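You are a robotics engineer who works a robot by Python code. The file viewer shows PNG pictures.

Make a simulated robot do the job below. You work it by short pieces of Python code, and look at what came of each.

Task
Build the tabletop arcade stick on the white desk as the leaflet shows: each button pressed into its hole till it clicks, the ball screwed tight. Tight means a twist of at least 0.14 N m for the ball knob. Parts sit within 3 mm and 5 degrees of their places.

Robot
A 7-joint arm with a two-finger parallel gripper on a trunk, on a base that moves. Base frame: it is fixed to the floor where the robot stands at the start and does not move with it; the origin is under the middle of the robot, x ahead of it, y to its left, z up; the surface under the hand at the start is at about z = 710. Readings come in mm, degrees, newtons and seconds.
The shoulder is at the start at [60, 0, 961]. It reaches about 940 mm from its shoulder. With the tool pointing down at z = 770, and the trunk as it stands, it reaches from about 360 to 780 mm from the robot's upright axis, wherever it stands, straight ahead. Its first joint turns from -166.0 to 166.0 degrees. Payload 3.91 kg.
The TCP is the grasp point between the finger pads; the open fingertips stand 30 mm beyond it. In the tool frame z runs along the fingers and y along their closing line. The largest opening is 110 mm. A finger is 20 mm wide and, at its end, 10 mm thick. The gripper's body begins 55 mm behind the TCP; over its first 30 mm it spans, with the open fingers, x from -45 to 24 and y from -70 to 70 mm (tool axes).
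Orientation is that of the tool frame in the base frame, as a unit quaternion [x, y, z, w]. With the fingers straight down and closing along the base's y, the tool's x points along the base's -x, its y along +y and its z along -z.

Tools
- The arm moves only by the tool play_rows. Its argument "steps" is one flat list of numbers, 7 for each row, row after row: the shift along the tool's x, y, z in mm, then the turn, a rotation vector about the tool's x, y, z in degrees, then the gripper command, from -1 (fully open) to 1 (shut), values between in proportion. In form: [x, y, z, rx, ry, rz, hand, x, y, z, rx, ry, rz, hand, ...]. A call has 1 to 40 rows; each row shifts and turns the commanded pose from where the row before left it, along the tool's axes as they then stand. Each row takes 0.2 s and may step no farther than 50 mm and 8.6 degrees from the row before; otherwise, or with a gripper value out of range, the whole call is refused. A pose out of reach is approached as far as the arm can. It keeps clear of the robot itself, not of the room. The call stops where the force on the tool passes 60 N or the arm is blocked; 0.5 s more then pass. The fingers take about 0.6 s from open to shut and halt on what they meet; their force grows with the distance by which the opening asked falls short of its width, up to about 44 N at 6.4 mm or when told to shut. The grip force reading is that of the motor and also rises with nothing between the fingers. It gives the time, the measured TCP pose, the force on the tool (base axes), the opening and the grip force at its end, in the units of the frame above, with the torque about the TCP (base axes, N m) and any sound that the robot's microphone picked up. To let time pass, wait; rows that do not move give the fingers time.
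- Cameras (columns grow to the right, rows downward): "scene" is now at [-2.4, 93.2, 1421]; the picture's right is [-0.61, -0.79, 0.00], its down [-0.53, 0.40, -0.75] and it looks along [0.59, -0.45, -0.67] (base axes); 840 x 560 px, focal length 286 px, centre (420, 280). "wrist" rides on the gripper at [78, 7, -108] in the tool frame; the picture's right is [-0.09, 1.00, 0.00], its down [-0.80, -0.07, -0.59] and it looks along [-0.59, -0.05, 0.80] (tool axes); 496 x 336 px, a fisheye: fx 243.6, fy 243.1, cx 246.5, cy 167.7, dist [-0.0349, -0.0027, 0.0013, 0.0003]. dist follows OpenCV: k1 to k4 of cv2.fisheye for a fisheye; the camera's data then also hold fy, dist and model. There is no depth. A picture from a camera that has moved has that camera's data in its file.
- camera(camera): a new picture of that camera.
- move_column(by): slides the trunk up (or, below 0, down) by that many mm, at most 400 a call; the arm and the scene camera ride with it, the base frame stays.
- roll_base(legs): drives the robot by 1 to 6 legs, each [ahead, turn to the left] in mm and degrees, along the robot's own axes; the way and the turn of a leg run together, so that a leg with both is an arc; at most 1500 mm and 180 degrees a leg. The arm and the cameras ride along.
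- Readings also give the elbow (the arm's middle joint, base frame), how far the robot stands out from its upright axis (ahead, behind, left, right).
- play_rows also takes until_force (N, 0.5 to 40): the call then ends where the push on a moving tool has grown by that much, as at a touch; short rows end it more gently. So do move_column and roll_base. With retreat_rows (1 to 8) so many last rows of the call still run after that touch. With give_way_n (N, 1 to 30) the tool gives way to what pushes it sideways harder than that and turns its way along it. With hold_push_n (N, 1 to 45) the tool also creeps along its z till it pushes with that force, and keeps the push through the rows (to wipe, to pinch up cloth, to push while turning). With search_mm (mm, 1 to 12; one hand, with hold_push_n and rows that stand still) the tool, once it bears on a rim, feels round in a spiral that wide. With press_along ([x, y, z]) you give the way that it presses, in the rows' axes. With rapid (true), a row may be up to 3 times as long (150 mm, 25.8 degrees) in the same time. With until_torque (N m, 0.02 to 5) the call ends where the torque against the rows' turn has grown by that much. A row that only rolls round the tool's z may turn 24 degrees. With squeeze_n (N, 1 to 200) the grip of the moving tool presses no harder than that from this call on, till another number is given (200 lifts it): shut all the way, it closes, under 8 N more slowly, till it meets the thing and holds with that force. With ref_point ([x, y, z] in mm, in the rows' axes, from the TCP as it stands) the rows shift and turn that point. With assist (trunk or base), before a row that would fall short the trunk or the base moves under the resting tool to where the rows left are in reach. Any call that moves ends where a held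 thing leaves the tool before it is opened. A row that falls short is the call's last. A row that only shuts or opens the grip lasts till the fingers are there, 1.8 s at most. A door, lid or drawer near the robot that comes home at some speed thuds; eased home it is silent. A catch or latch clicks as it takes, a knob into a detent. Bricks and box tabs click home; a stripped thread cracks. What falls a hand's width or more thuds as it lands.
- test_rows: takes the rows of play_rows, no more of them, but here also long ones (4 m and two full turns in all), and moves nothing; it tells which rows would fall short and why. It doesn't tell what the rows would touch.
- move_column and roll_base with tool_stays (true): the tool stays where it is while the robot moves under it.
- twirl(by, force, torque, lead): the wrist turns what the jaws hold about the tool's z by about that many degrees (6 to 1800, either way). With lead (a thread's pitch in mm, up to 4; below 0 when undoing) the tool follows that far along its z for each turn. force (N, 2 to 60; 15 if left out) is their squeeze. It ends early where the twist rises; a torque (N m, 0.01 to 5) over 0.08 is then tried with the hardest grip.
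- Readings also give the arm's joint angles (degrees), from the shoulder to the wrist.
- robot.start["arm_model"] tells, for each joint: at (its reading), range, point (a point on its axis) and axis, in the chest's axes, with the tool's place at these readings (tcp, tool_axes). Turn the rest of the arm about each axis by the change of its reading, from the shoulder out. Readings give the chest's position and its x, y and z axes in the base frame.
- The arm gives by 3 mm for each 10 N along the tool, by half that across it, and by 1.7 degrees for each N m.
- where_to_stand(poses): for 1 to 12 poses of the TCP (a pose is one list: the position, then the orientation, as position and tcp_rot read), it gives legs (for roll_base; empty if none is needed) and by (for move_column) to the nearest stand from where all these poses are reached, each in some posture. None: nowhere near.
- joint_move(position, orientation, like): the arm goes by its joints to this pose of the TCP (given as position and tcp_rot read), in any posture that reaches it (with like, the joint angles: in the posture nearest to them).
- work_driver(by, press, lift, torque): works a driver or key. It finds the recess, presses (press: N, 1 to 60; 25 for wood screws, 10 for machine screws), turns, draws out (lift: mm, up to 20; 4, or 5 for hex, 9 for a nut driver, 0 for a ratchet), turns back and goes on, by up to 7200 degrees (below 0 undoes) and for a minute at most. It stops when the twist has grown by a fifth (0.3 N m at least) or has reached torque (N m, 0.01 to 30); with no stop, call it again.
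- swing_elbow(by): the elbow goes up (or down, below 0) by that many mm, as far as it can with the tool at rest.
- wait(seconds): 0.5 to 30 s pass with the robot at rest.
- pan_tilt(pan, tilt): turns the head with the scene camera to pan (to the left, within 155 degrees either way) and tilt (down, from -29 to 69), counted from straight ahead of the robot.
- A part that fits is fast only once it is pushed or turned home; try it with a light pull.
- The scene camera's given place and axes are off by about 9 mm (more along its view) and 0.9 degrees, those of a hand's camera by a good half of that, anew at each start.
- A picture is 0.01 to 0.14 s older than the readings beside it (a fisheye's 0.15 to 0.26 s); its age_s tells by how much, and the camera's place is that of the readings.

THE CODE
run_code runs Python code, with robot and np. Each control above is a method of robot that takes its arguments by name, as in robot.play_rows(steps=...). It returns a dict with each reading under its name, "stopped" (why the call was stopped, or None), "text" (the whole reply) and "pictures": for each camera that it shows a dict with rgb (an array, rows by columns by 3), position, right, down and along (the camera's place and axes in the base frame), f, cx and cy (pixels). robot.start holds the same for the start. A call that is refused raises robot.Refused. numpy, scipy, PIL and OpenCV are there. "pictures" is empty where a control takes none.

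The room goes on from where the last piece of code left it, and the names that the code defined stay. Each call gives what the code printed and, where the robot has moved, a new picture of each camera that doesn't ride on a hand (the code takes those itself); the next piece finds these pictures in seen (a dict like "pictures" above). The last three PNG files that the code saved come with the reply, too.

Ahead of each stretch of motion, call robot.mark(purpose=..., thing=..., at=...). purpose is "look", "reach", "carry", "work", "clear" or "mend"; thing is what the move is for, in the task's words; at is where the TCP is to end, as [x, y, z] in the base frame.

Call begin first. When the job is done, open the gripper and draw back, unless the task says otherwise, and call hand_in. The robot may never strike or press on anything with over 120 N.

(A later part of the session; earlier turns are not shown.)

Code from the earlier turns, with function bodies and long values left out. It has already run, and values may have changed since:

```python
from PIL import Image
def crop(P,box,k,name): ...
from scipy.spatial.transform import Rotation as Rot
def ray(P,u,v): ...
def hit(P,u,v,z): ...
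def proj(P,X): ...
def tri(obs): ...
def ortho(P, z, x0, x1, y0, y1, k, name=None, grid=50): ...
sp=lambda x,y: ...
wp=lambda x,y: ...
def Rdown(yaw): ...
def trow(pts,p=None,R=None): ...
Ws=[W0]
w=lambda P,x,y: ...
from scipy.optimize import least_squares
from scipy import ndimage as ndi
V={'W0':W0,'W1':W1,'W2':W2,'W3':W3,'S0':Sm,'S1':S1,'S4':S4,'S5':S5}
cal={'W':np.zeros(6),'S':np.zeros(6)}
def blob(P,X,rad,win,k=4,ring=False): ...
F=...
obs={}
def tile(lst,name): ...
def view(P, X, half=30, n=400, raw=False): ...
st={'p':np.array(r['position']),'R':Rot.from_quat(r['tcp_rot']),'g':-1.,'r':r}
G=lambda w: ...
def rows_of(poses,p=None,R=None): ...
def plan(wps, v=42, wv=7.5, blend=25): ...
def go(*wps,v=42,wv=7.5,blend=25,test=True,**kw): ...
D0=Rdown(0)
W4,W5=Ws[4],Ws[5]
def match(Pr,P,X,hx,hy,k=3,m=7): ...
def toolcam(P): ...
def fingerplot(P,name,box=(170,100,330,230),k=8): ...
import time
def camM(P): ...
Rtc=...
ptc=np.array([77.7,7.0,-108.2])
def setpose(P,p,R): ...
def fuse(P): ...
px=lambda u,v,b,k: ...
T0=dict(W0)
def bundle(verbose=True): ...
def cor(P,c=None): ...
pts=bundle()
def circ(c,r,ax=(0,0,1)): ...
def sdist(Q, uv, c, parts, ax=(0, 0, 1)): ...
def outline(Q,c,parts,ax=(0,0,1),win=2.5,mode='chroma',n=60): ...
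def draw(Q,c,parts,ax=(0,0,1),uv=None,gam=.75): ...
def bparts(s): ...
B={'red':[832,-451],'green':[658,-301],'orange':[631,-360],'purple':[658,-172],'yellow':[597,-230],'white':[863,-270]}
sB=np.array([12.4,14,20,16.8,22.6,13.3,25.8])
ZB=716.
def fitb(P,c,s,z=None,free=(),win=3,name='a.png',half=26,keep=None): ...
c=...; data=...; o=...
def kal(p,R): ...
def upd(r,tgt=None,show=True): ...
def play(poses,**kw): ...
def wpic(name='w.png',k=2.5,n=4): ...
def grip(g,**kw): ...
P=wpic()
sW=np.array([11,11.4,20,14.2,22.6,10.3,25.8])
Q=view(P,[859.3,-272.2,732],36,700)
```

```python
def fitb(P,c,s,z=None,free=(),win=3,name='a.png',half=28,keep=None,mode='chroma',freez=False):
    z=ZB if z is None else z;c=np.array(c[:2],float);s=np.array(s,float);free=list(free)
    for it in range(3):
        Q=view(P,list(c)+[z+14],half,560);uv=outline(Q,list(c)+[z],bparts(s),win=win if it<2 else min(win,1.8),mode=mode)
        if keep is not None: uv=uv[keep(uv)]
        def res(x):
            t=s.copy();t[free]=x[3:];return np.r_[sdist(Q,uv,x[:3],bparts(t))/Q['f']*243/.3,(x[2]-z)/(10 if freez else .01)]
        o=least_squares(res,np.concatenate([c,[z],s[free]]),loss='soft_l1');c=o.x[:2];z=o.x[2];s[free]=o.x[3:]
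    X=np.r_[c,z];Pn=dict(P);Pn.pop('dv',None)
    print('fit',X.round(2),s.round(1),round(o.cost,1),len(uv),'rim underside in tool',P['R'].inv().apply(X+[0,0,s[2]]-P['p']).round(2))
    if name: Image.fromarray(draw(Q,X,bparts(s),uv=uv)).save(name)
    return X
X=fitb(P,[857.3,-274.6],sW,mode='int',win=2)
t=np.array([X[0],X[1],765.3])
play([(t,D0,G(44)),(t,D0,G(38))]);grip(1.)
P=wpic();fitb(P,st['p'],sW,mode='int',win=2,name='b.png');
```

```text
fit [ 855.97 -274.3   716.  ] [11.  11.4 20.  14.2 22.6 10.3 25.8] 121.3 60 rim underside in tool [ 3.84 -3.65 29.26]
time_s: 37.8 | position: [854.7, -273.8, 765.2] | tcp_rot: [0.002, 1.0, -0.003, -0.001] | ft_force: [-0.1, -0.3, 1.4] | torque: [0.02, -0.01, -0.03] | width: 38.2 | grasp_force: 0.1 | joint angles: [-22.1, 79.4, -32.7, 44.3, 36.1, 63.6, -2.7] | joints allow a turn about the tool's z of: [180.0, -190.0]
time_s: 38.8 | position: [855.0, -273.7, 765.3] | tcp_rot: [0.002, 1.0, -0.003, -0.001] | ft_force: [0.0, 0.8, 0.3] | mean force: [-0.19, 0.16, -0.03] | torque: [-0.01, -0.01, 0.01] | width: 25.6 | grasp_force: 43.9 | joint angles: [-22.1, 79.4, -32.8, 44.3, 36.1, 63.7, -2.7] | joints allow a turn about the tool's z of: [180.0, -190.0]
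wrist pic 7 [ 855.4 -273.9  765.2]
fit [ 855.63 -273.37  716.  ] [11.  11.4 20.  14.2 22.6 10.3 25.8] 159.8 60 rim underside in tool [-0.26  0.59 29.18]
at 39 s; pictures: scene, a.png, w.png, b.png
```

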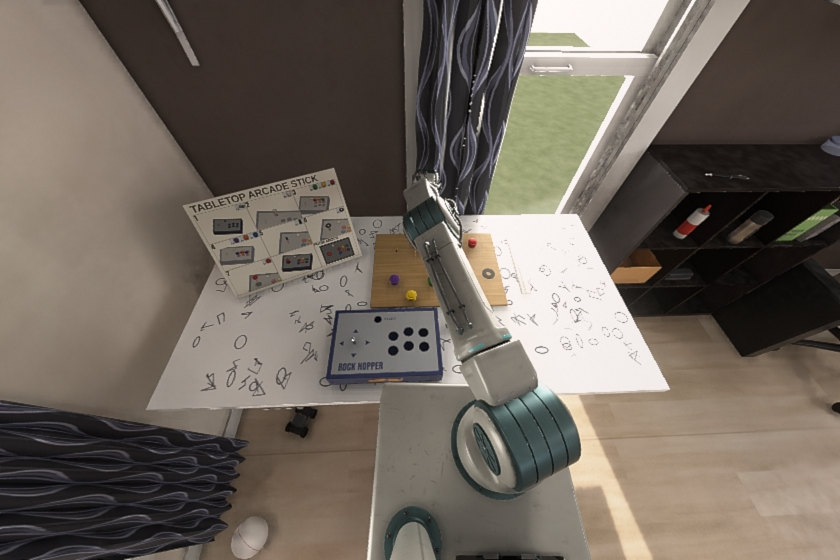

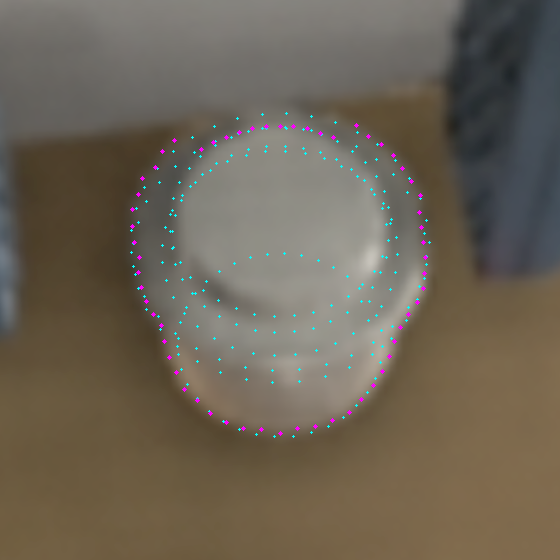

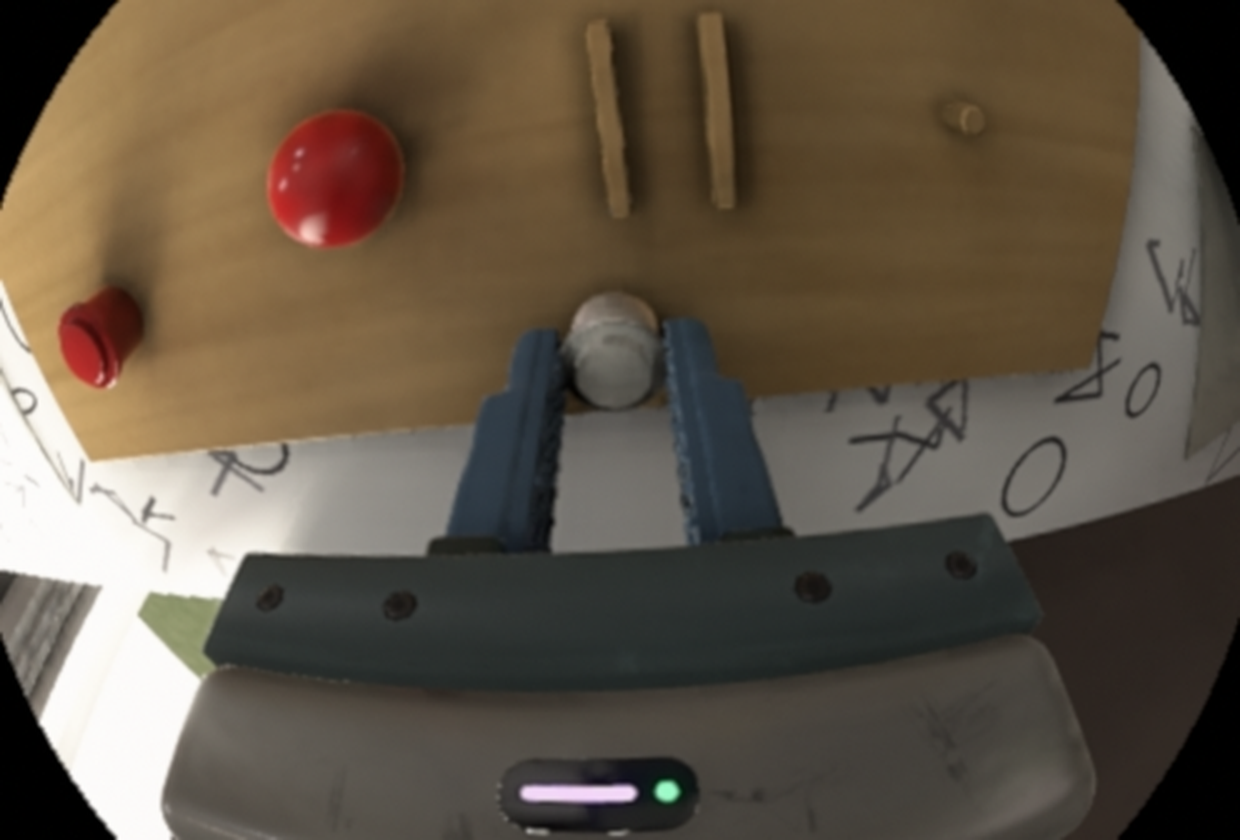

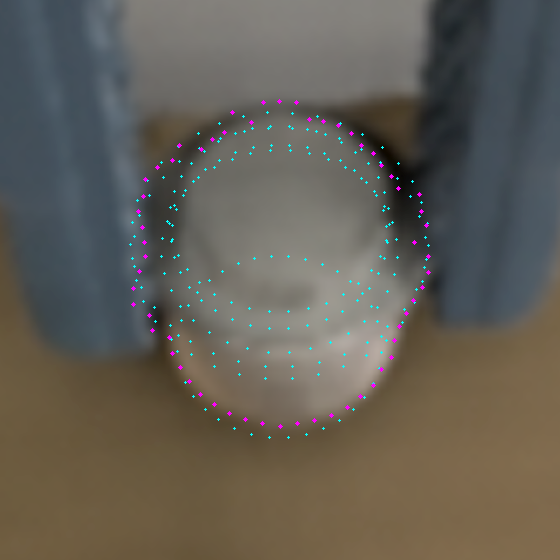

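```python
robot.mark(purpose='carry',thing='white start button',at=[494,-139,791])
p=st['p']
go(([p[0]-2,p[1],790],D0,1),([790,-250,842],D0,1),([520,-148,845],D0,1),([493.5,-139,836],D0,1),blend=18)
P=wpic();ortho(cor(P),761.3,380,560,-310,-30,4.5,'a.png',20);
```

```text
time_s: 41.9 | position: [493.3, -137.7, 835.1] | tcp_rot: [0.001, 1.0, 0.002, 0.0] | ft_force: [-0.2, -0.1, -1.1] | torque: [0.04, -0.03, 0.0] | width: 25.6 | grasp_force: 43.9 | joint angles: [-63.7, 39.1, -29.6, 122.6, 41.4, 28.3, 2.1] | joints allow a turn about the tool's z of: [190.0, -270.0]
wrist pic 8 [ 493.7 -138.1  835.2]
at 42 s; pictures: scene, w.png, a.png
```

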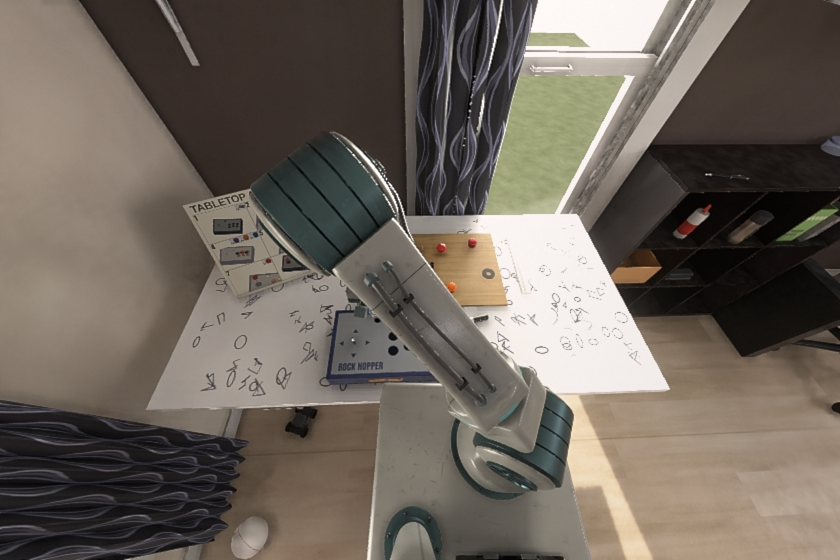

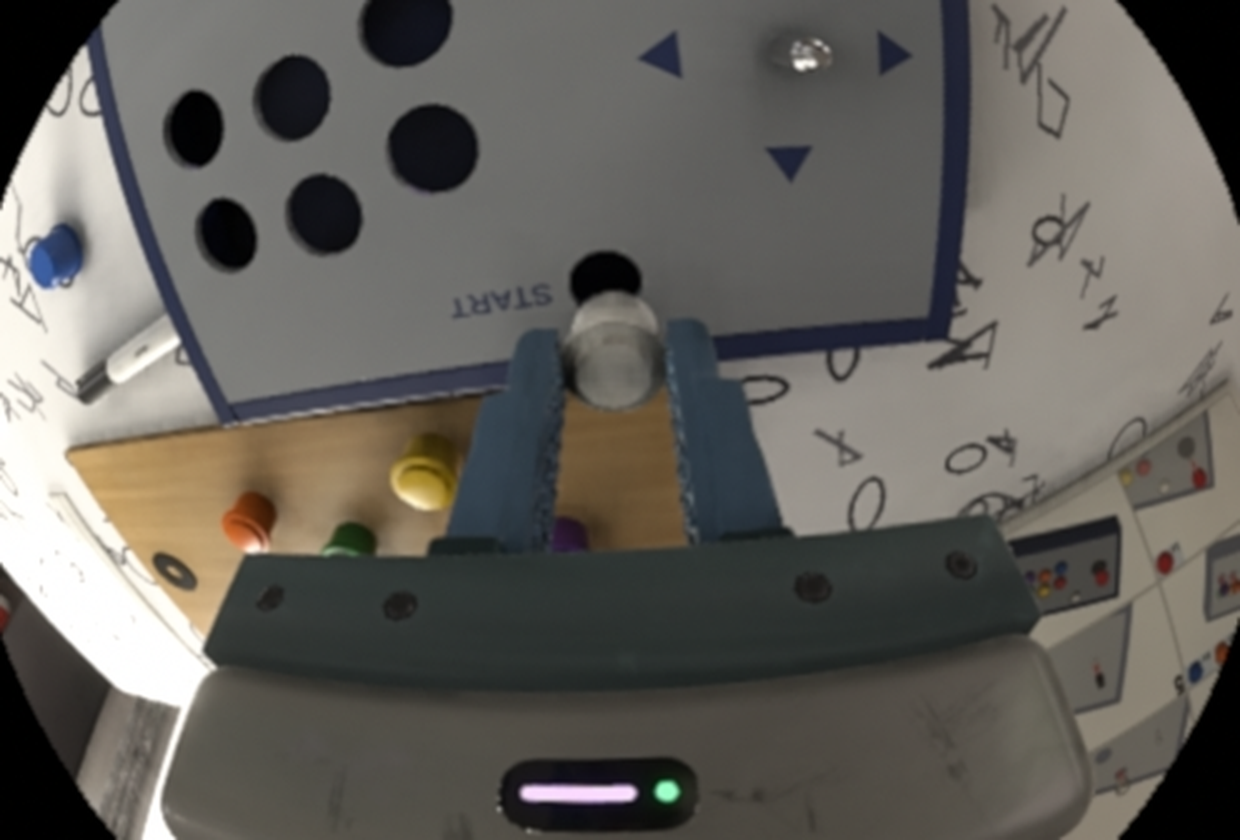

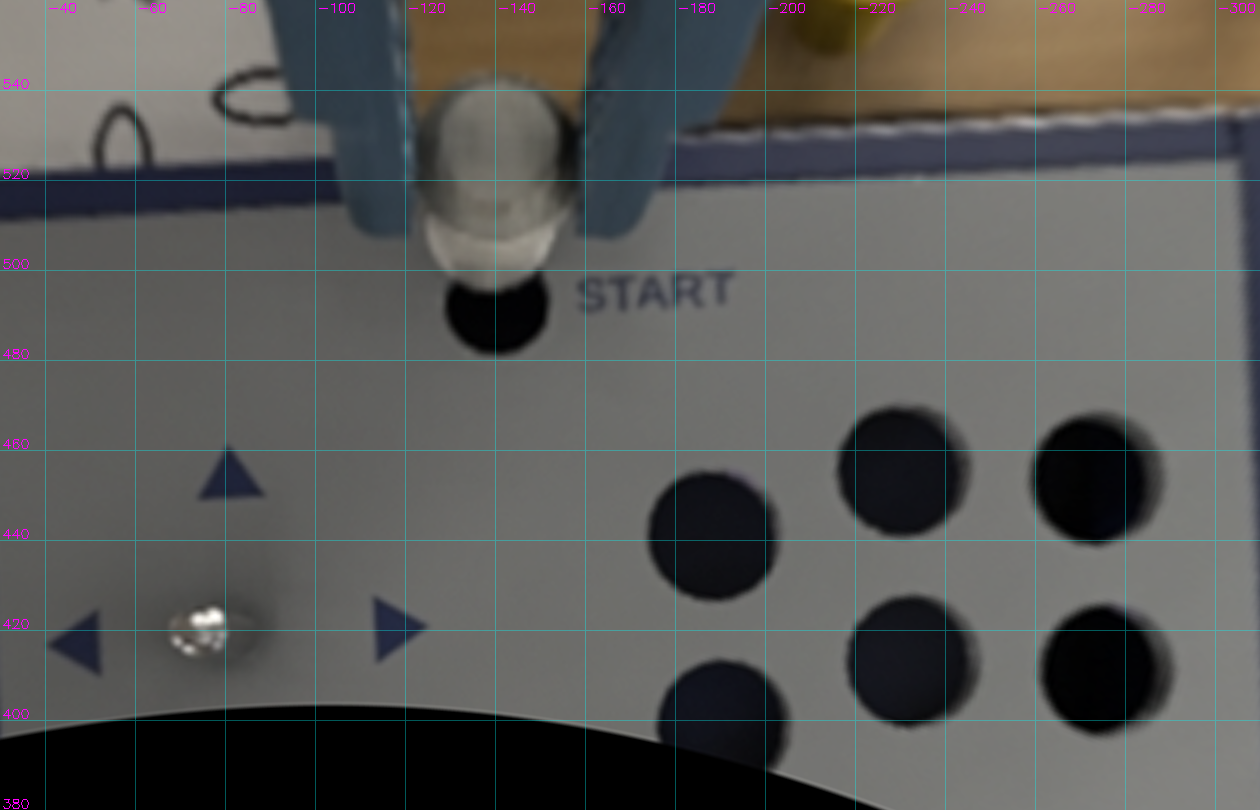

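```python
W8=P;V['W8']=W8
def fitcirc(P,X,r,fixr=False,win=2.5,a0=0,a1=360,sign=1,show=None,n=72):
    Q=cor(P);g=P['rgb'].astype(float).mean(2);X=np.array(X,float)
    for it in range(3):
        E=[]
        for a in np.radians(np.linspace(a0,a1,n)):
            t=r+np.arange(-win,win,.05);Y=X+t[:,None]*[np.cos(a),np.sin(a),0];uv=proj(Q,Y)
            if uv[:,1].min()<1: continue
            d=sign*ndi.gaussian_filter1d(ndi.map_coordinates(g,[uv[:,1],uv[:,0]],order=1),8,order=1);i=d.argmax()
            if 3<i<len(t)-4 and d[i]>.25:E.append(Y[i,:2])
        E=np.array(E);o=least_squares(lambda x:np.r_[(np.linalg.norm(E-x[:2],axis=1)-x[2])/.15,(x[2]-r)*(100 if fixr else 0)],[X[0],X[1],r],loss='cauchy' if not fixr else 'soft_l1')
        X[:2]=o.x[:2];r=o.x[2] if not fixr else r
    return X,r,float(np.median(np.abs(o.fun))*.15)
F.update({'t1':([453.5,-81,762],0),'t2':([420.3,-117.3,762],0),'t3':([417,-48.5,762],0),'t4':([495.5,-176,762],0)})
for n,hx,hy,vs in [('t1',10,11,['W1','W2','S5','S4','S1']),('t2',11,10,['W1','W2','W3','S5','S4','S1']),('t3',11,9,['W0','W1','S5','S4','S1']),('t4',8,19,['W0','W1','S5'])]:
    X=np.array(F[n][0]);obs['W8',n]=proj(cor(W8),X)
    for v in vs:
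        Y,c=match(W8,V[v],X,hx,hy);print(n,v,None if Y is None else (Y-X).round(1),round(c,2))
        if c>.85: obs[v,n]=proj(cor(V[v]),Y)
for n in ('e8',):
    Y,c=match(W4,W8,pts[n]+[0,6,0],14,13);print(Y-pts[n]-[0,6,0],c)
pts=bundle()
for z in (761.3,764):
  for n,X,r_ in [('S',[492.7,-140.5],11.5),('R',[441,-188.5],14.5),('Y',[455.3,-230.8],14.5),('G',[453.6,-273.5],14.5),('O',[413,-232.8],14.5),('P',[411,-275.5],14.5)]:
    print(z,n,fitcirc(W8,X+[z],r_,**(dict(a0=75,a1=295) if n=='S' else dict(a0=0,a1=200))))
print(fitcirc(W8,[495,-138,W8['p'][2]-49.2],11,a0=105,a1=255,sign=-1),W8['p'])
```

```text
t1 W1 [2.8 2.4 0. ] 0.96
t1 W2 [2.6 1.2 0. ] 0.86
t1 S5 [1.9 1.2 0. ] 0.98
t1 S4 [1.9 1.  0. ] 0.98
t1 S1 [2.3 1.1 0. ] 0.98
t2 W1 [2.8 2.4 0. ] 0.97
t2 W2 [3.  1.7 0. ] 0.95
t2 W3 [1.8 2.9 0. ] 0.94
t2 S5 [2.2 1.4 0. ] 0.98
t2 S4 [2.  1.1 0. ] 0.98
t2 S1 [2.4 1.2 0. ] 0.98
t3 W0 [2.8 1.7 0. ] 0.98
t3 W1 [2.7 2.  0. ] 0.97
t3 S5 [2.1 0.9 0. ] 0.98
t3 S4 [2.  0.5 0. ] 0.98
t3 S1 [2.3 0.9 0. ] 0.99
t4 W0 [ 2.5 -4.8  0. ] 0.84
t4 W1 [2.2 1.8 0. ] 0.89
t4 S5 [1.5 1.5 0. ] 0.81
[-1.81850948 -1.21633439  0.        ] 0.8841376
cost 29.97812921244414 366 [ 1.54928901  9.41731404 29.44242769]
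W [-0.55 -3.99  0.21 -0.45  0.6  -0.38] [0.3  0.58 1.22 0.13 0.1  0.1 ]
S [-0.31  3.48 -6.91  0.44  0.66 -1.1 ] [1.84 2.14 1.88 0.16 0.15 0.13]
e1 [ 370.1 -373.9  708. ] [0.9 0.6 1.5]
hB [ 400.  -189.3  761.3] [0.8 0.6 1.5]
hG [ 454.7 -271.3  761.3] [0.9 0.6 1.5]
hO [ 414.5 -230.9  761.3] [0.8 0.6 1.5]
hP [ 412.5 -273.1  761.3] [0.8 0.6 1.5]
hR [ 442.3 -187.3  761.3] [0.8 0.6 1.5]
hS [ 493.7 -139.6  761.3] [0.9 0.6 1.5]
hY [ 456.5 -228.9  761.3] [0.9 0.6 1.5]
t1 [454.3 -80.6 763. ] [0.9 0.7 1.6]
t2 [ 421.2 -116.7  763.3] [0.8 0.6 1.5]
t3 [418.  -48.5 763.4] [0.9 0.8 1.5]
t4 [ 496.2 -175.1  762.7] [1.1 0.7 1.8]
wash [ 699.6 -497.7  717.9] [1.1 0.9 2. ]
S0 [ 0.44 -0.46 -0.58 -0.03  0.   -0.02]
S1 [ 0.03 -0.04 -0.21 -0.01 -0.02 -0.01]
S4 [0.21 0.99 0.26 0.02 0.02 0.  ]
S5 [-0.76 -0.15  0.21  0.05  0.03 -0.02]
W0 [-0.25  0.04 -0.02 -0.01  0.02  0.02]
W1 [ 0.23  0.09  0.52 -0.11  0.02 -0.03]
W2 [-0.08 -0.05 -0.15  0.03  0.08 -0.13]
W3 [-0.87  0.06 -0.43 -0.01 -0.06  0.04]
W4 [ 0.67 -0.36  0.65  0.03  0.01 -0.12]
W5 [-0.36 -0.18 -0.73  0.08 -0.07  0.05]
W8 [ 0.57  0.48  0.19 -0.09  0.05  0.06]
761.3 S (array([ 493.61472788, -139.75483001,  761.3       ]), np.float64(11.510748418840022), 0.05076599697619955)
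761.3 R (array([ 442.05456282, -187.91780896,  761.3       ]), np.float64(14.58318559432397), 0.07166450752887421)
761.3 Y (array([ 456.36118973, -229.98053828,  761.3       ]), np.float64(14.544212902888598), 0.09316974453918903)
761.3 G (array([ 454.44617823, -272.8634476 ,  761.3       ]), np.float64(14.373529462359993), 0.050969238905137715)
761.3 O (array([ 413.92292343, -231.95657932,  761.3       ]), np.float64(14.550325279507422), 0.05193730589676271)
761.3 P (array([ 411.97855916, -274.9862274 ,  761.3       ]), np.float64(14.420162691110963), 0.09082770520516448)
764 S (array([ 492.40437121, -139.62625637,  764.        ]), np.float64(11.336593888733802), 0.05050326638842862)
764 R (array([ 441.60739032, -187.05044993,  764.        ]), np.float64(14.346150196121037), 0.05660805679521097)
764 Y (array([ 455.71539455, -228.49081972,  764.        ]), np.float64(14.323785976316488), 0.09175283594297667)
764 G (array([ 453.82678319, -270.73778118,  764.        ]), np.float64(14.160207236725395), 0.053626282206494125)
764 O (array([ 413.91444685, -230.44030957,  764.        ]), np.float64(14.329277068958078), 0.05309505332279941)
764 P (array([ 412.00002039, -272.82424599,  764.        ]), np.float64(14.20604615245627), 0.09402728086490166)
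(array([ 496.88891549, -137.23279481,  785.96163415]), np.float64(11.878095517552), 0.09126777191617563) [ 493.70319417 -138.14582288  835.16163415]
at 42 s; pictures: none, as the robot has not moved
```

```python
ZC=763.
Hs={n:fitcirc(W8,X+[ZC],r_,**(dict(a0=75,a1=295) if n=='S' else dict(a0=-30,a1=100) if n=='B' else dict(a0=0,a1=200)))[0] for n,X,r_ in [('S',[492.7,-140],11.5),('R',[441.8,-187.5],14.5),('Y',[456,-229],14.5),('G',[454,-271.5],14.5),('O',[414,-231],14.5),('P',[412,-273.5],14.5),('B',[399.8,-189.5],14.5)]}
print(Hs)
go(([490.2,-140.6,816],D0,1),v=20)
P=wpic(None);ortho(cor(P),ZC,430,540,-210,-70,7,'a.png',10)
for n,hx,hy in [('t1',10,11),('t2',11,10),('t3',11,9)]:
    Y,c=match(W8,P,np.r_[pts[n][:2],ZC],hx,hy);print(n,(Y-pts[n])[:2].round(2),c)
print(fitcirc(P,Hs['R'],14.5)[0]-Hs['R'])
print(fitcirc(P,[492,-140.5,P['p'][2]-49.2],11.5,a0=105,a1=255,sign=-1,win=1.5))
```

```text
{'S': array([ 492.8490764 , -139.67322673,  763.        ]), 'R': array([ 441.78700873, -187.38793239,  763.        ]), 'Y': array([ 455.95437744, -229.04291275,  763.        ]), 'G': array([ 454.05570248, -271.52559536,  763.        ]), 'O': array([ 413.91845723, -230.99789293,  763.        ]), 'P': array([ 411.99494066, -273.61789006,  763.        ]), 'B': array([ 399.64126044, -189.51098417,  763.        ])}
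time_s: 43.3 | position: [490.4, -139.9, 814.2] | tcp_rot: [-0.001, 1.0, -0.001, 0.0] | ft_force: [0.9, -0.6, -0.2] | torque: [0.01, 0.0, 0.03] | width: 25.6 | grasp_force: 44.0 | joint angles: [-61.8, 41.1, -26.9, 123.0, 43.2, 25.6, 0.2] | joints allow a turn about the tool's z of: [190.0, -270.0]
wrist pic 9 [ 490.3 -140.3  815.5]
t1 [ 0.57 -0.6 ] 0.99724466
t2 [ 0.49 -0.32] 0.9955122
t3 [ 0.69 -0.32] 0.99865866
[ 0.05032782 -0.45153849  0.        ]
(array([ 493.39039252, -140.12779608,  766.27007443]), np.float64(12.181345860465653), 0.04955071334098804)
at 43 s; pictures: scene, a.png
```

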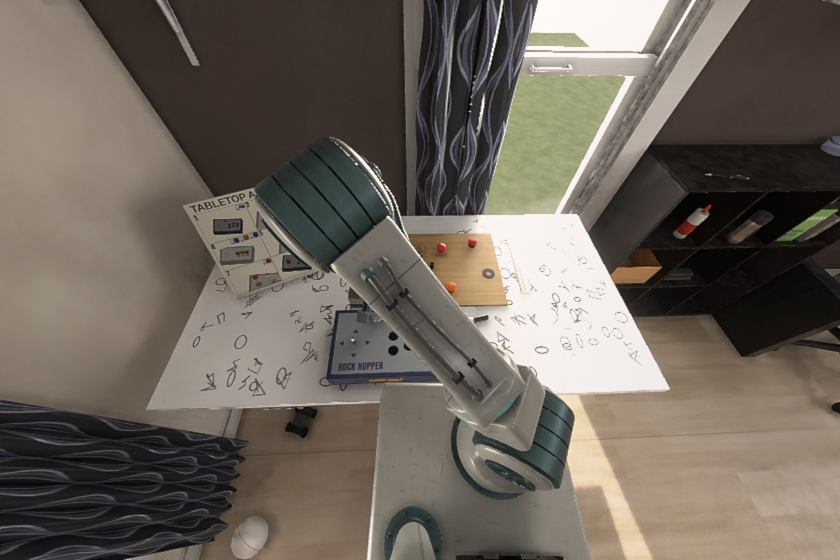

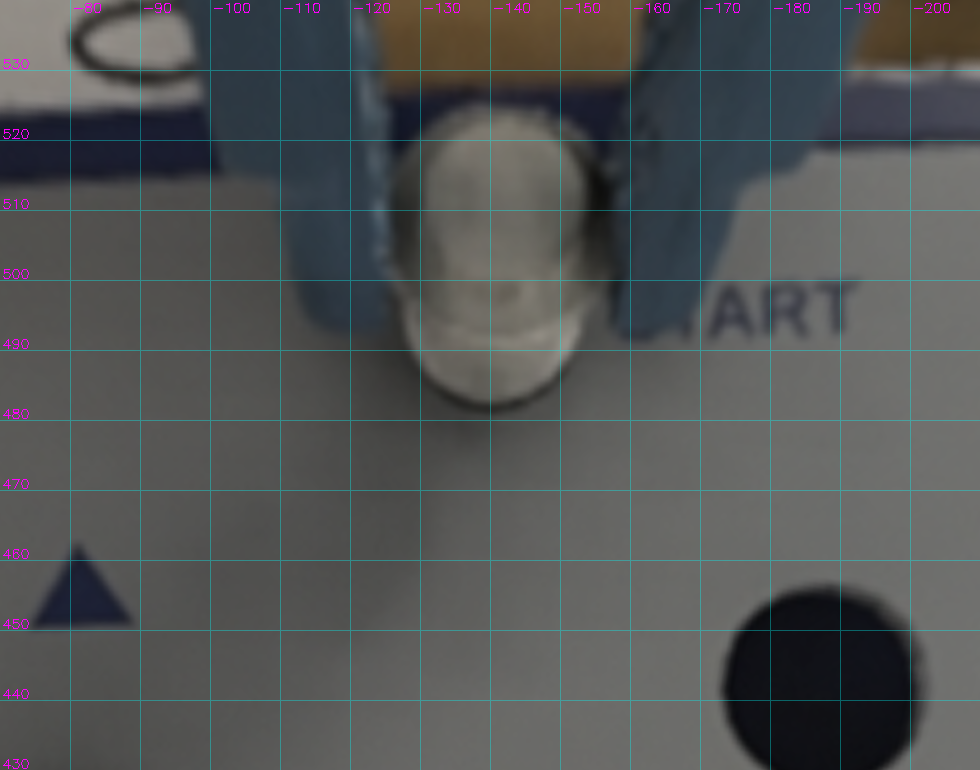

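```python
def line(d,n,g=None,**kw):
    p=st['p'].copy();g=st['g'] if g is None else g
    return play([(p+np.array(d,float)*(i+1)/n,st['R'],g) for i in range(n)],**kw)
robot.mark(purpose='work',thing='white start button',at=[490.3,-140.3,792])
r=line([0,0,-12],3,until_force=7)
if not r['stopped']:
    r=line([0,0,-19],9,until_force=28)
P=wpic()
```

```text
time_s: 44.4 | position: [491.7, -141.1, 803.7] | tcp_rot: [0.0, 1.0, 0.001, 0.001] | ft_force: [2.8, -1.0, 0.6] | torque: [0.05, -0.12, -0.05] | width: 25.6 | grasp_force: 44.0 | joint angles: [-61.2, 42.5, -26.2, 122.9, 46.2, 24.2, -2.4] | joints allow a turn about the tool's z of: [190.0, -270.0]
time_s: 46.4 | position: [493.5, -141.1, 795.1] | tcp_rot: [0.001, 1.0, 0.0, 0.001] | ft_force: [2.9, 2.3, 28.2] | torque: [-0.14, 0.18, 0.01] | width: 25.6 | grasp_force: 43.6 | joint angles: [-59.9, 44.0, -24.8, 122.2, 46.9, 23.4, -3.1] | joints allow a turn about the tool's z of: [200.0, -270.0]
wrist pic 10 [ 492.4 -140.6  794.4]
at 46 s; pictures: scene, w.png
```

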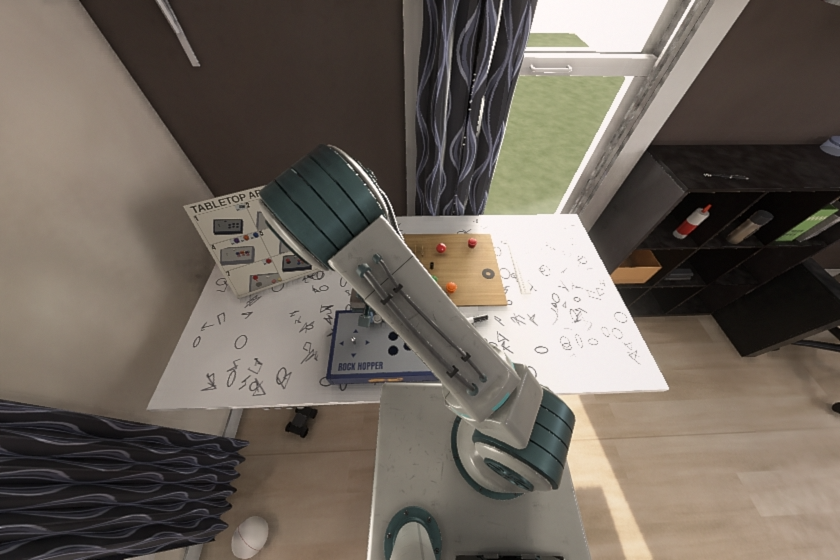

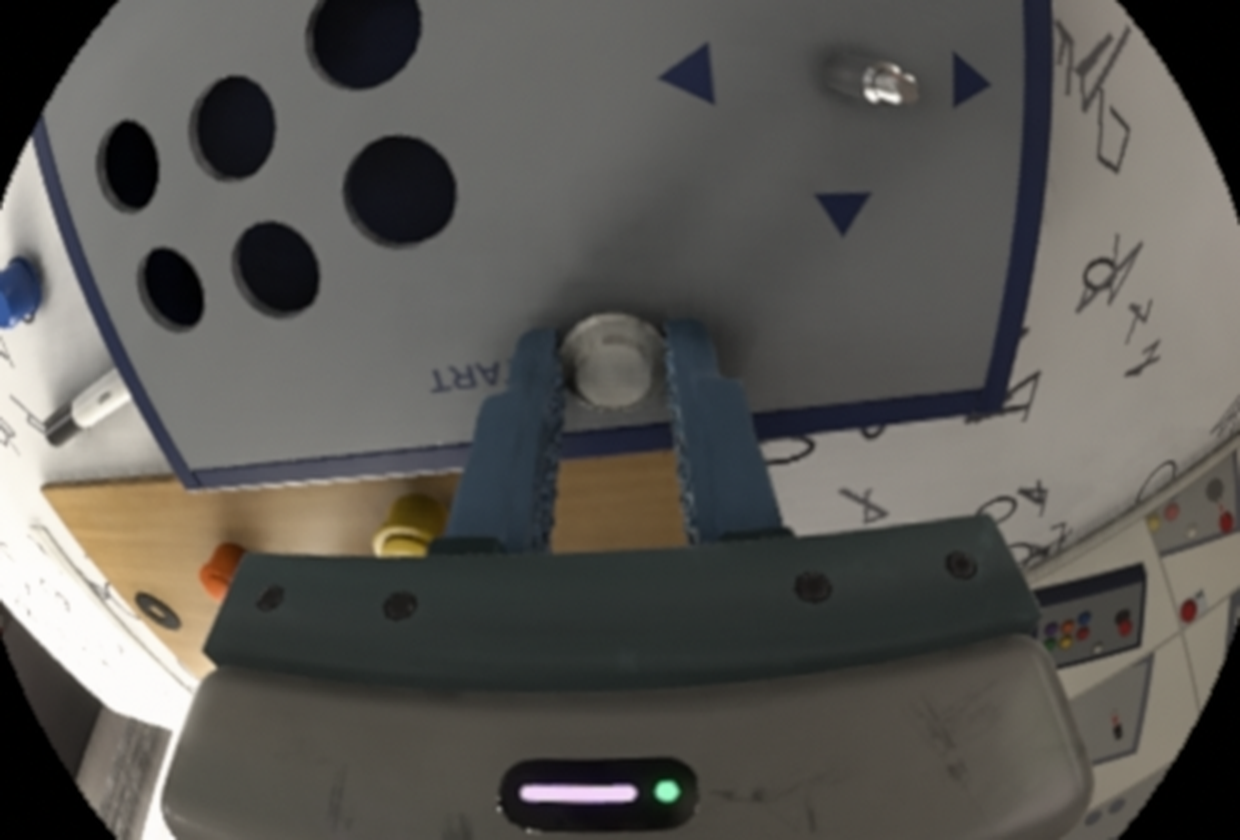

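```python
print(r['text'])
W10=P
def locate(P,holes=(),tris=('t1','t2','t3'),verbose=True):
    # refine this picture's pose against the case's marks
    P.pop('dv',None);Q=cor(P);X=[];U=[]
    for n in tris:
        hx,hy={'t1':(10,11),'t2':(11,10),'t3':(11,9),'t4':(8,19)}[n];x=np.r_[pts[n][:2],ZC]
        Y,c=match(W8,P,x,hx,hy)
        if c>.9: X.append(x);U.append(proj(Q,Y))
    for n in holes:
        try:
            Y,rr,e=fitcirc(P,Hs[n],14.4,win=3.5)
            if e<.2 and abs(rr-14.4)<.5: X.append(Hs[n]);U.append(proj(Q,Y))
        except Exception as ex: pass
    X=np.array(X);U=np.array(U)
    o=least_squares(lambda d:np.r_[((proj(cor(P,cal['W']+d),X)-U)/.2).ravel(),d/([1.2]*3+[.2]*3)],np.zeros(6),loss='soft_l1')
    P['dv']=o.x;Q=cor(P);T=cor(T0,cal['W']);R=camM(Q)*camM(T).inv();p=Q['position']-R.apply(T['position'])
    if verbose:print('located on',len(X),'cost',round(o.cost,1),'tcp',p.round(2),'minus est',(p-P['p']).round(2),'rot',(P['R'].inv()*R).as_rotvec(degrees=True).round(2))
    return p,R
locate(W8,'RYGOP');locate(Ws[9],'RYGOP');locate(W10,'RYGOP')
ims=[]
for dz in (0,3):
    c=Hs['S']+[0,0,-20+dz];Q=view(W10,Hs['S']+[0,0,3],22,560);ims.append(draw(Q,c,bparts(sW)[1:]))
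ims.append(draw(Q,c,[]));tile(ims,'a.png')
tile([np.array(Image.fromarray(Ws[i]['rgb'][105:175,210:280]).resize((560,560),Image.BICUBIC)) for i in (7,9,10)],'b.png')
```

```text
time_s: 46.4
position: [493.5, -141.1, 795.1]
tcp_rot: [0.001, 1.0, 0.0, 0.001]
ft_force: [2.9, 2.3, 28.2]
torque: [-0.14, 0.18, 0.01]
width: 25.6
grasp_force: 43.6
joint angles: [-59.9, 44.0, -24.8, 122.2, 46.9, 23.4, -3.1]
elbow: [327.4, -159.5, 1308.0]
joints allow a turn about the tool's z of: [200.0, -270.0]
trunk travel left (down, up): [-505.0, 105.0]
robot x, y, heading: [105.0, -400.6, -0.1]
stands out: [429.0, 250.0, 332.0, 258.0]
chest position: [108.1, -401.4, 1060.5]
chest axes: [[1.0, -0.0034, 0.001], [0.0034, 1.0, 0.0005], [-0.001, -0.0005, 1.0]]
head pan, tilt: [0.0, 55.0]
stops so far: 2
located on 7 cost 3.8 tcp [ 494.03 -137.85  834.42] minus est [ 0.32  0.3  -0.74] rot [-0.13 -0.04 -0.24]
located on 8 cost 6.9 tcp [ 489.66 -139.52  814.68] minus est [-0.63  0.75 -0.79] rot [ 0.22  0.01 -0.52]
located on 8 cost 7.8 tcp [ 491.22 -139.95  793.77] minus est [-1.2   0.68 -0.67] rot [ 0.02 -0.04 -0.31]
at 46 s; pictures: a.png, b.png
```

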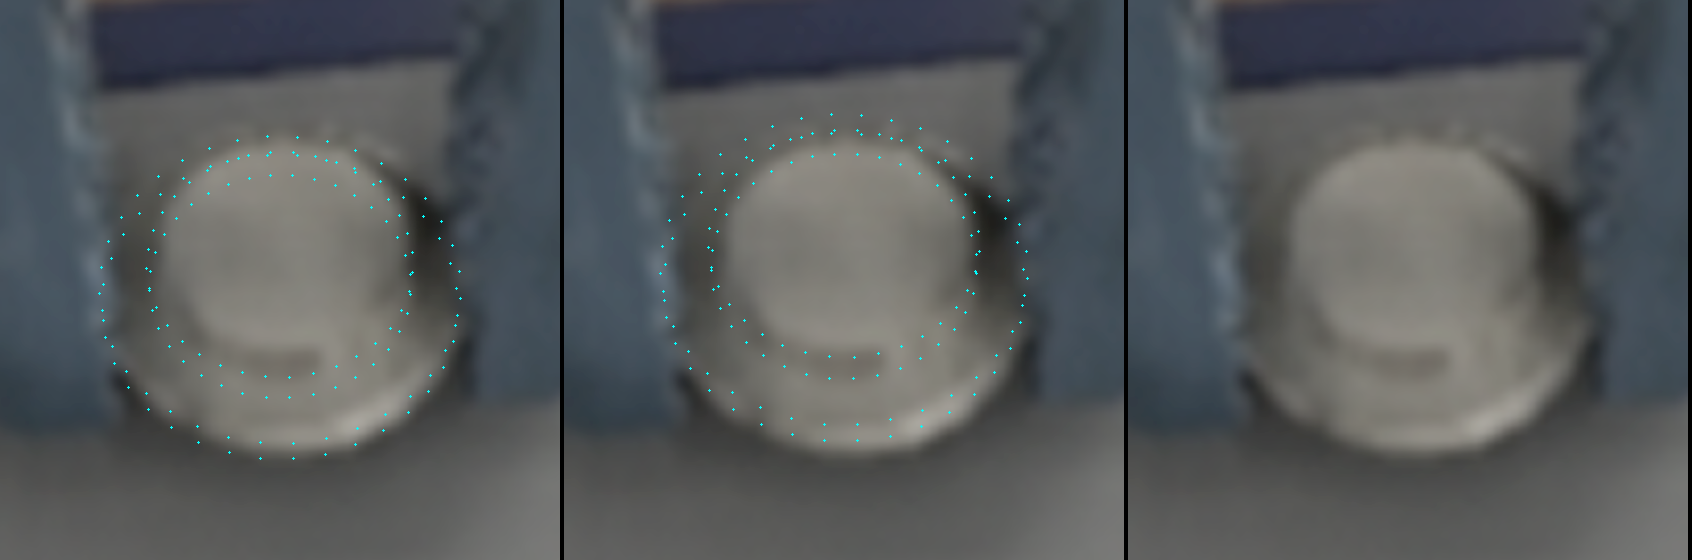

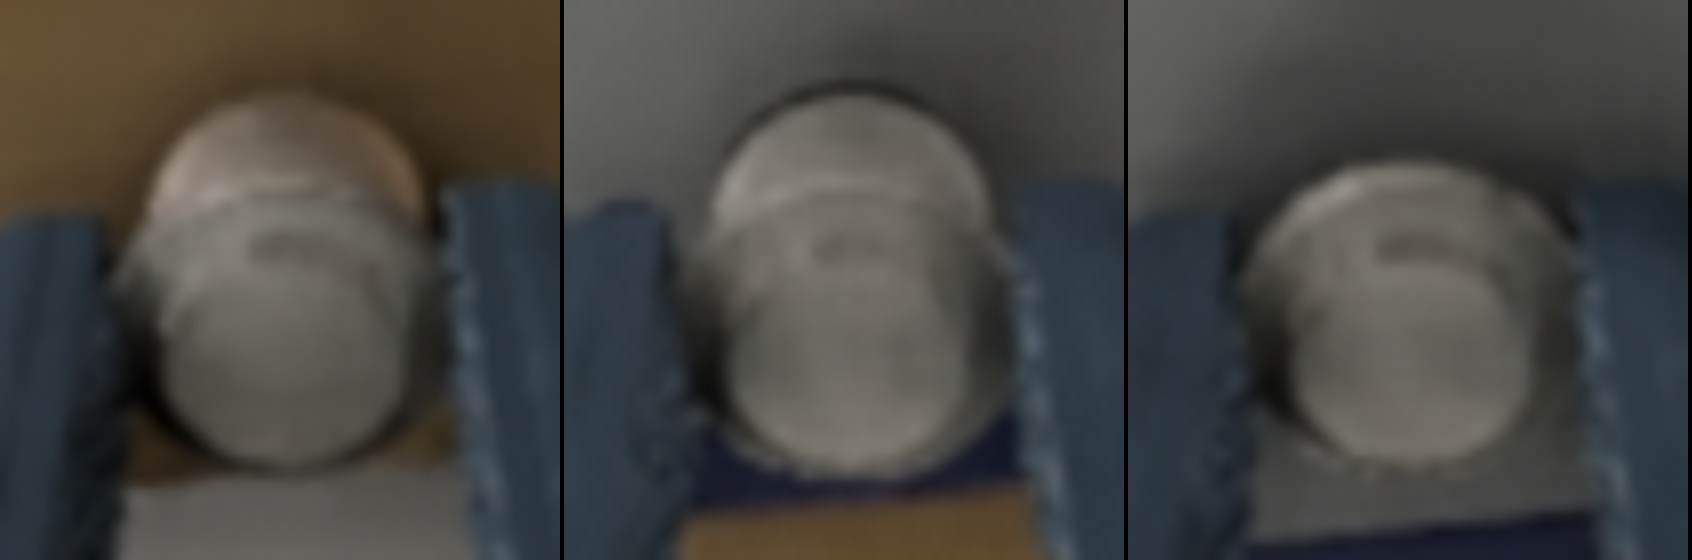

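```python
st['p']=np.array([491,-140.6,784.8])
p=np.array([492,-140.4,0]);Z=lambda z:np.array([0,0,z],float)
play([(p+Z(790),D0,1),(p+Z(794.5),D0,G(33)),(p+Z(795),D0,G(33)),(p+Z(796),D0,G(33)),(p+Z(802),D0,G(33)),(p+Z(808),D0,G(33)),(p+Z(809),D0,1),(p+Z(809),D0,1)])
r=line([0,0,-12],10,until_force=3)
P=wpic(None);locate(P,'RYGOP');crop(P,(170,90,330,210),6,'a.png')
```

```text
time_s: 48.7 | position: [490.5, -140.4, 808.6] | tcp_rot: [0.001, 1.0, 0.0, 0.001] | ft_force: [0.1, 0.5, 0.1] | torque: [-0.01, -0.04, -0.02] | width: 0.0 | grasp_force: 33.9 | joint angles: [-61.6, 42.0, -26.6, 123.0, 45.2, 24.8, -1.5] | joints allow a turn about the tool's z of: [190.0, -270.0]
time_s: 50.6 | position: [490.3, -140.8, 803.5] | tcp_rot: [0.001, 1.0, 0.0, 0.001] | ft_force: [0.4, -1.0, 1.0] | torque: [-0.02, -0.01, 0.04] | width: 0.0 | grasp_force: 34.3 | joint angles: [-60.8, 42.7, -25.8, 122.7, 45.7, 24.2, -2.0] | joints allow a turn about the tool's z of: [190.0, -270.0] | heard: snap | stopped in row 7: the force on the tool changed by as much as was asked; the commanded pose now lies on the row's line, as far along as the tool got
wrist pic 11 [ 490.5 -140.7  803.1]
located on 8 cost 5.2 tcp [ 490.73 -140.02  802.38] minus est [ 0.26  0.63 -0.73] rot [ 0.05 -0.05 -0.3 ]
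at 51 s; pictures: scene, a.png
```

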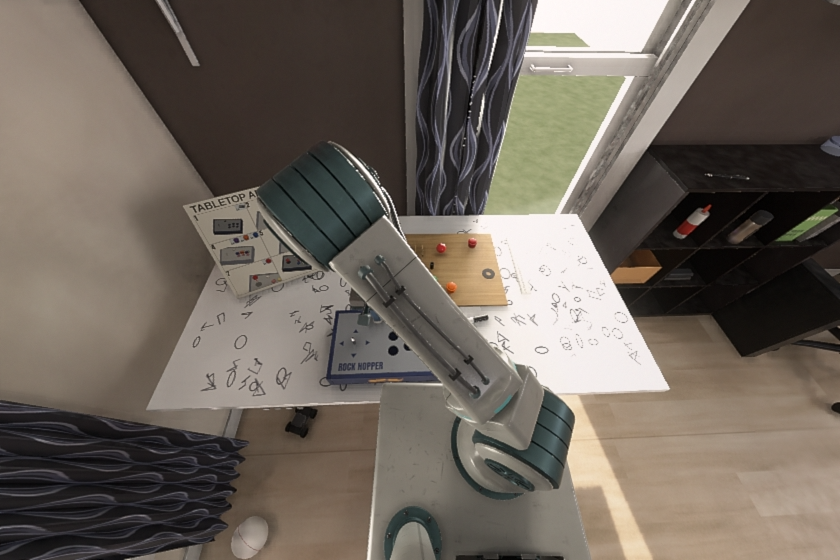

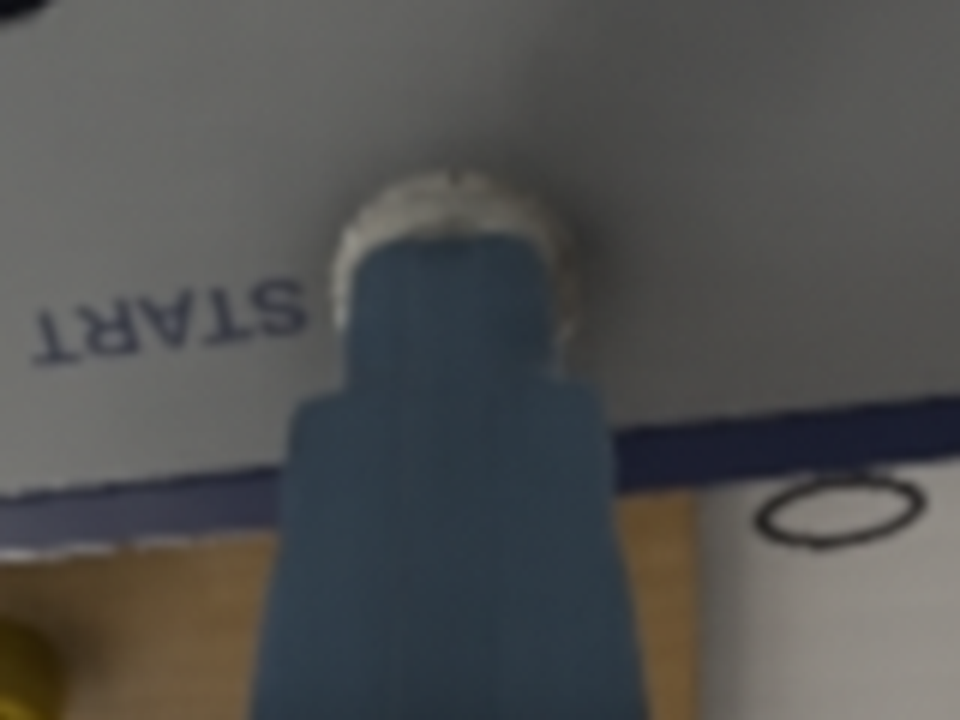

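```python
pc=st['p'].copy()
r=line([0,0,-6],4,until_force=16)
P=wpic(None);locate(P,'RYGOP');crop(P,(170,90,330,210),6,'a.png')
```

```text
time_s: 51.6 | position: [490.1, -140.8, 803.0] | tcp_rot: [0.0, 1.0, 0.001, 0.003] | ft_force: [1.2, -0.9, 11.1] | torque: [-0.03, 0.03, -0.06] | width: 0.0 | grasp_force: 33.9 | joint angles: [-60.7, 42.7, -25.6, 122.7, 45.8, 24.0, -2.0] | joints allow a turn about the tool's z of: [190.0, -270.0]
wrist pic 12 [ 491.2 -140.7  803.6]
located on 8 cost 6.1 tcp [ 490.56 -139.96  801.87] minus est [-0.6   0.76 -1.72] rot [ 0.02 -0.02 -0.23]
at 52 s; pictures: scene, a.png
```

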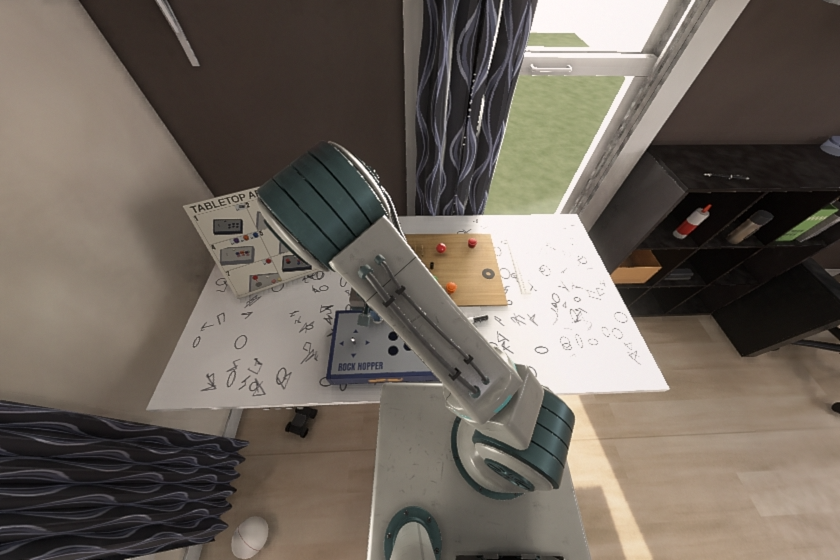

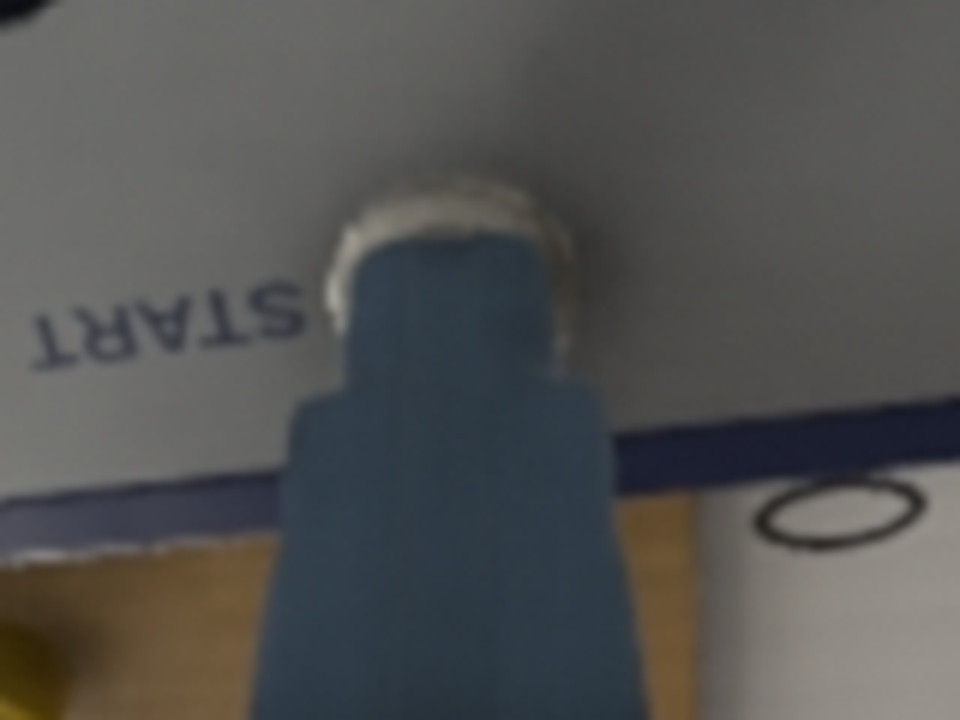

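```python
st['p']=pc+[0,0,-6]
r=line([0,0,-5.5],4,until_force=20)
P=wpic(None);locate(P,'RYGOP')
st['p']=pc+[0,0,-11.5]
p=np.array([491.5,-140.5,0])
play([(p+Z(799),D0,1),(p+Z(806),D0,1),(p+Z(806),D0,G(36)),(p+Z(806),D0,G(36)),(p+Z(805),D0,G(36)),(p+Z(800),D0,G(36)),(p+Z(795.4),D0,G(36))])
grip(1.)
P=wpic(None);pa,_=locate(P,'RYGOP');crop(P,(170,90,330,210),6,'a.png')
```

```text
time_s: 52.7 | position: [491.5, -140.2, 802.1] | tcp_rot: [0.0, 1.0, 0.002, 0.002] | ft_force: [-0.7, -1.6, 28.9] | torque: [-0.07, 0.13, -0.04] | width: 0.0 | grasp_force: 34.1 | joint angles: [-60.5, 42.9, -25.4, 122.6, 45.8, 24.0, -2.1] | joints allow a turn about the tool's z of: [200.0, -270.0]
wrist pic 13 [ 491.8 -140.4  803.1]
located on 8 cost 5.1 tcp [ 490.55 -139.91  801.73] minus est [-1.29  0.54 -1.39] rot [ 0.03  0.   -0.23]
time_s: 54.7 | position: [491.8, -141.6, 795.3] | tcp_rot: [0.0, 1.0, -0.002, -0.002] | ft_force: [0.6, 1.2, -0.7] | torque: [-0.03, 0.01, -0.02] | width: 36.0 | grasp_force: 0.0 | joint angles: [-59.9, 43.7, -24.8, 122.3, 45.8, 23.7, -2.1] | joints allow a turn about the tool's z of: [190.0, -270.0]
time_s: 55.3 | position: [491.7, -141.2, 795.4] | tcp_rot: [0.0, 1.0, -0.002, -0.001] | ft_force: [0.4, 1.3, 0.1] | mean force: [0.12, 0.59, 0.12] | torque: [0.01, 0.0, 0.0] | width: 25.3 | grasp_force: 43.6 | joint angles: [-59.9, 43.7, -24.8, 122.3, 45.8, 23.7, -2.0] | joints allow a turn about the tool's z of: [190.0, -270.0]
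wrist pic 14 [ 491.6 -141.   795.5]
located on 8 cost 7.0 tcp [ 490.82 -139.95  794.58] minus est [-0.81  1.1  -0.9 ] rot [ 0.09 -0.02 -0.29]
at 55 s; pictures: scene, a.png
```

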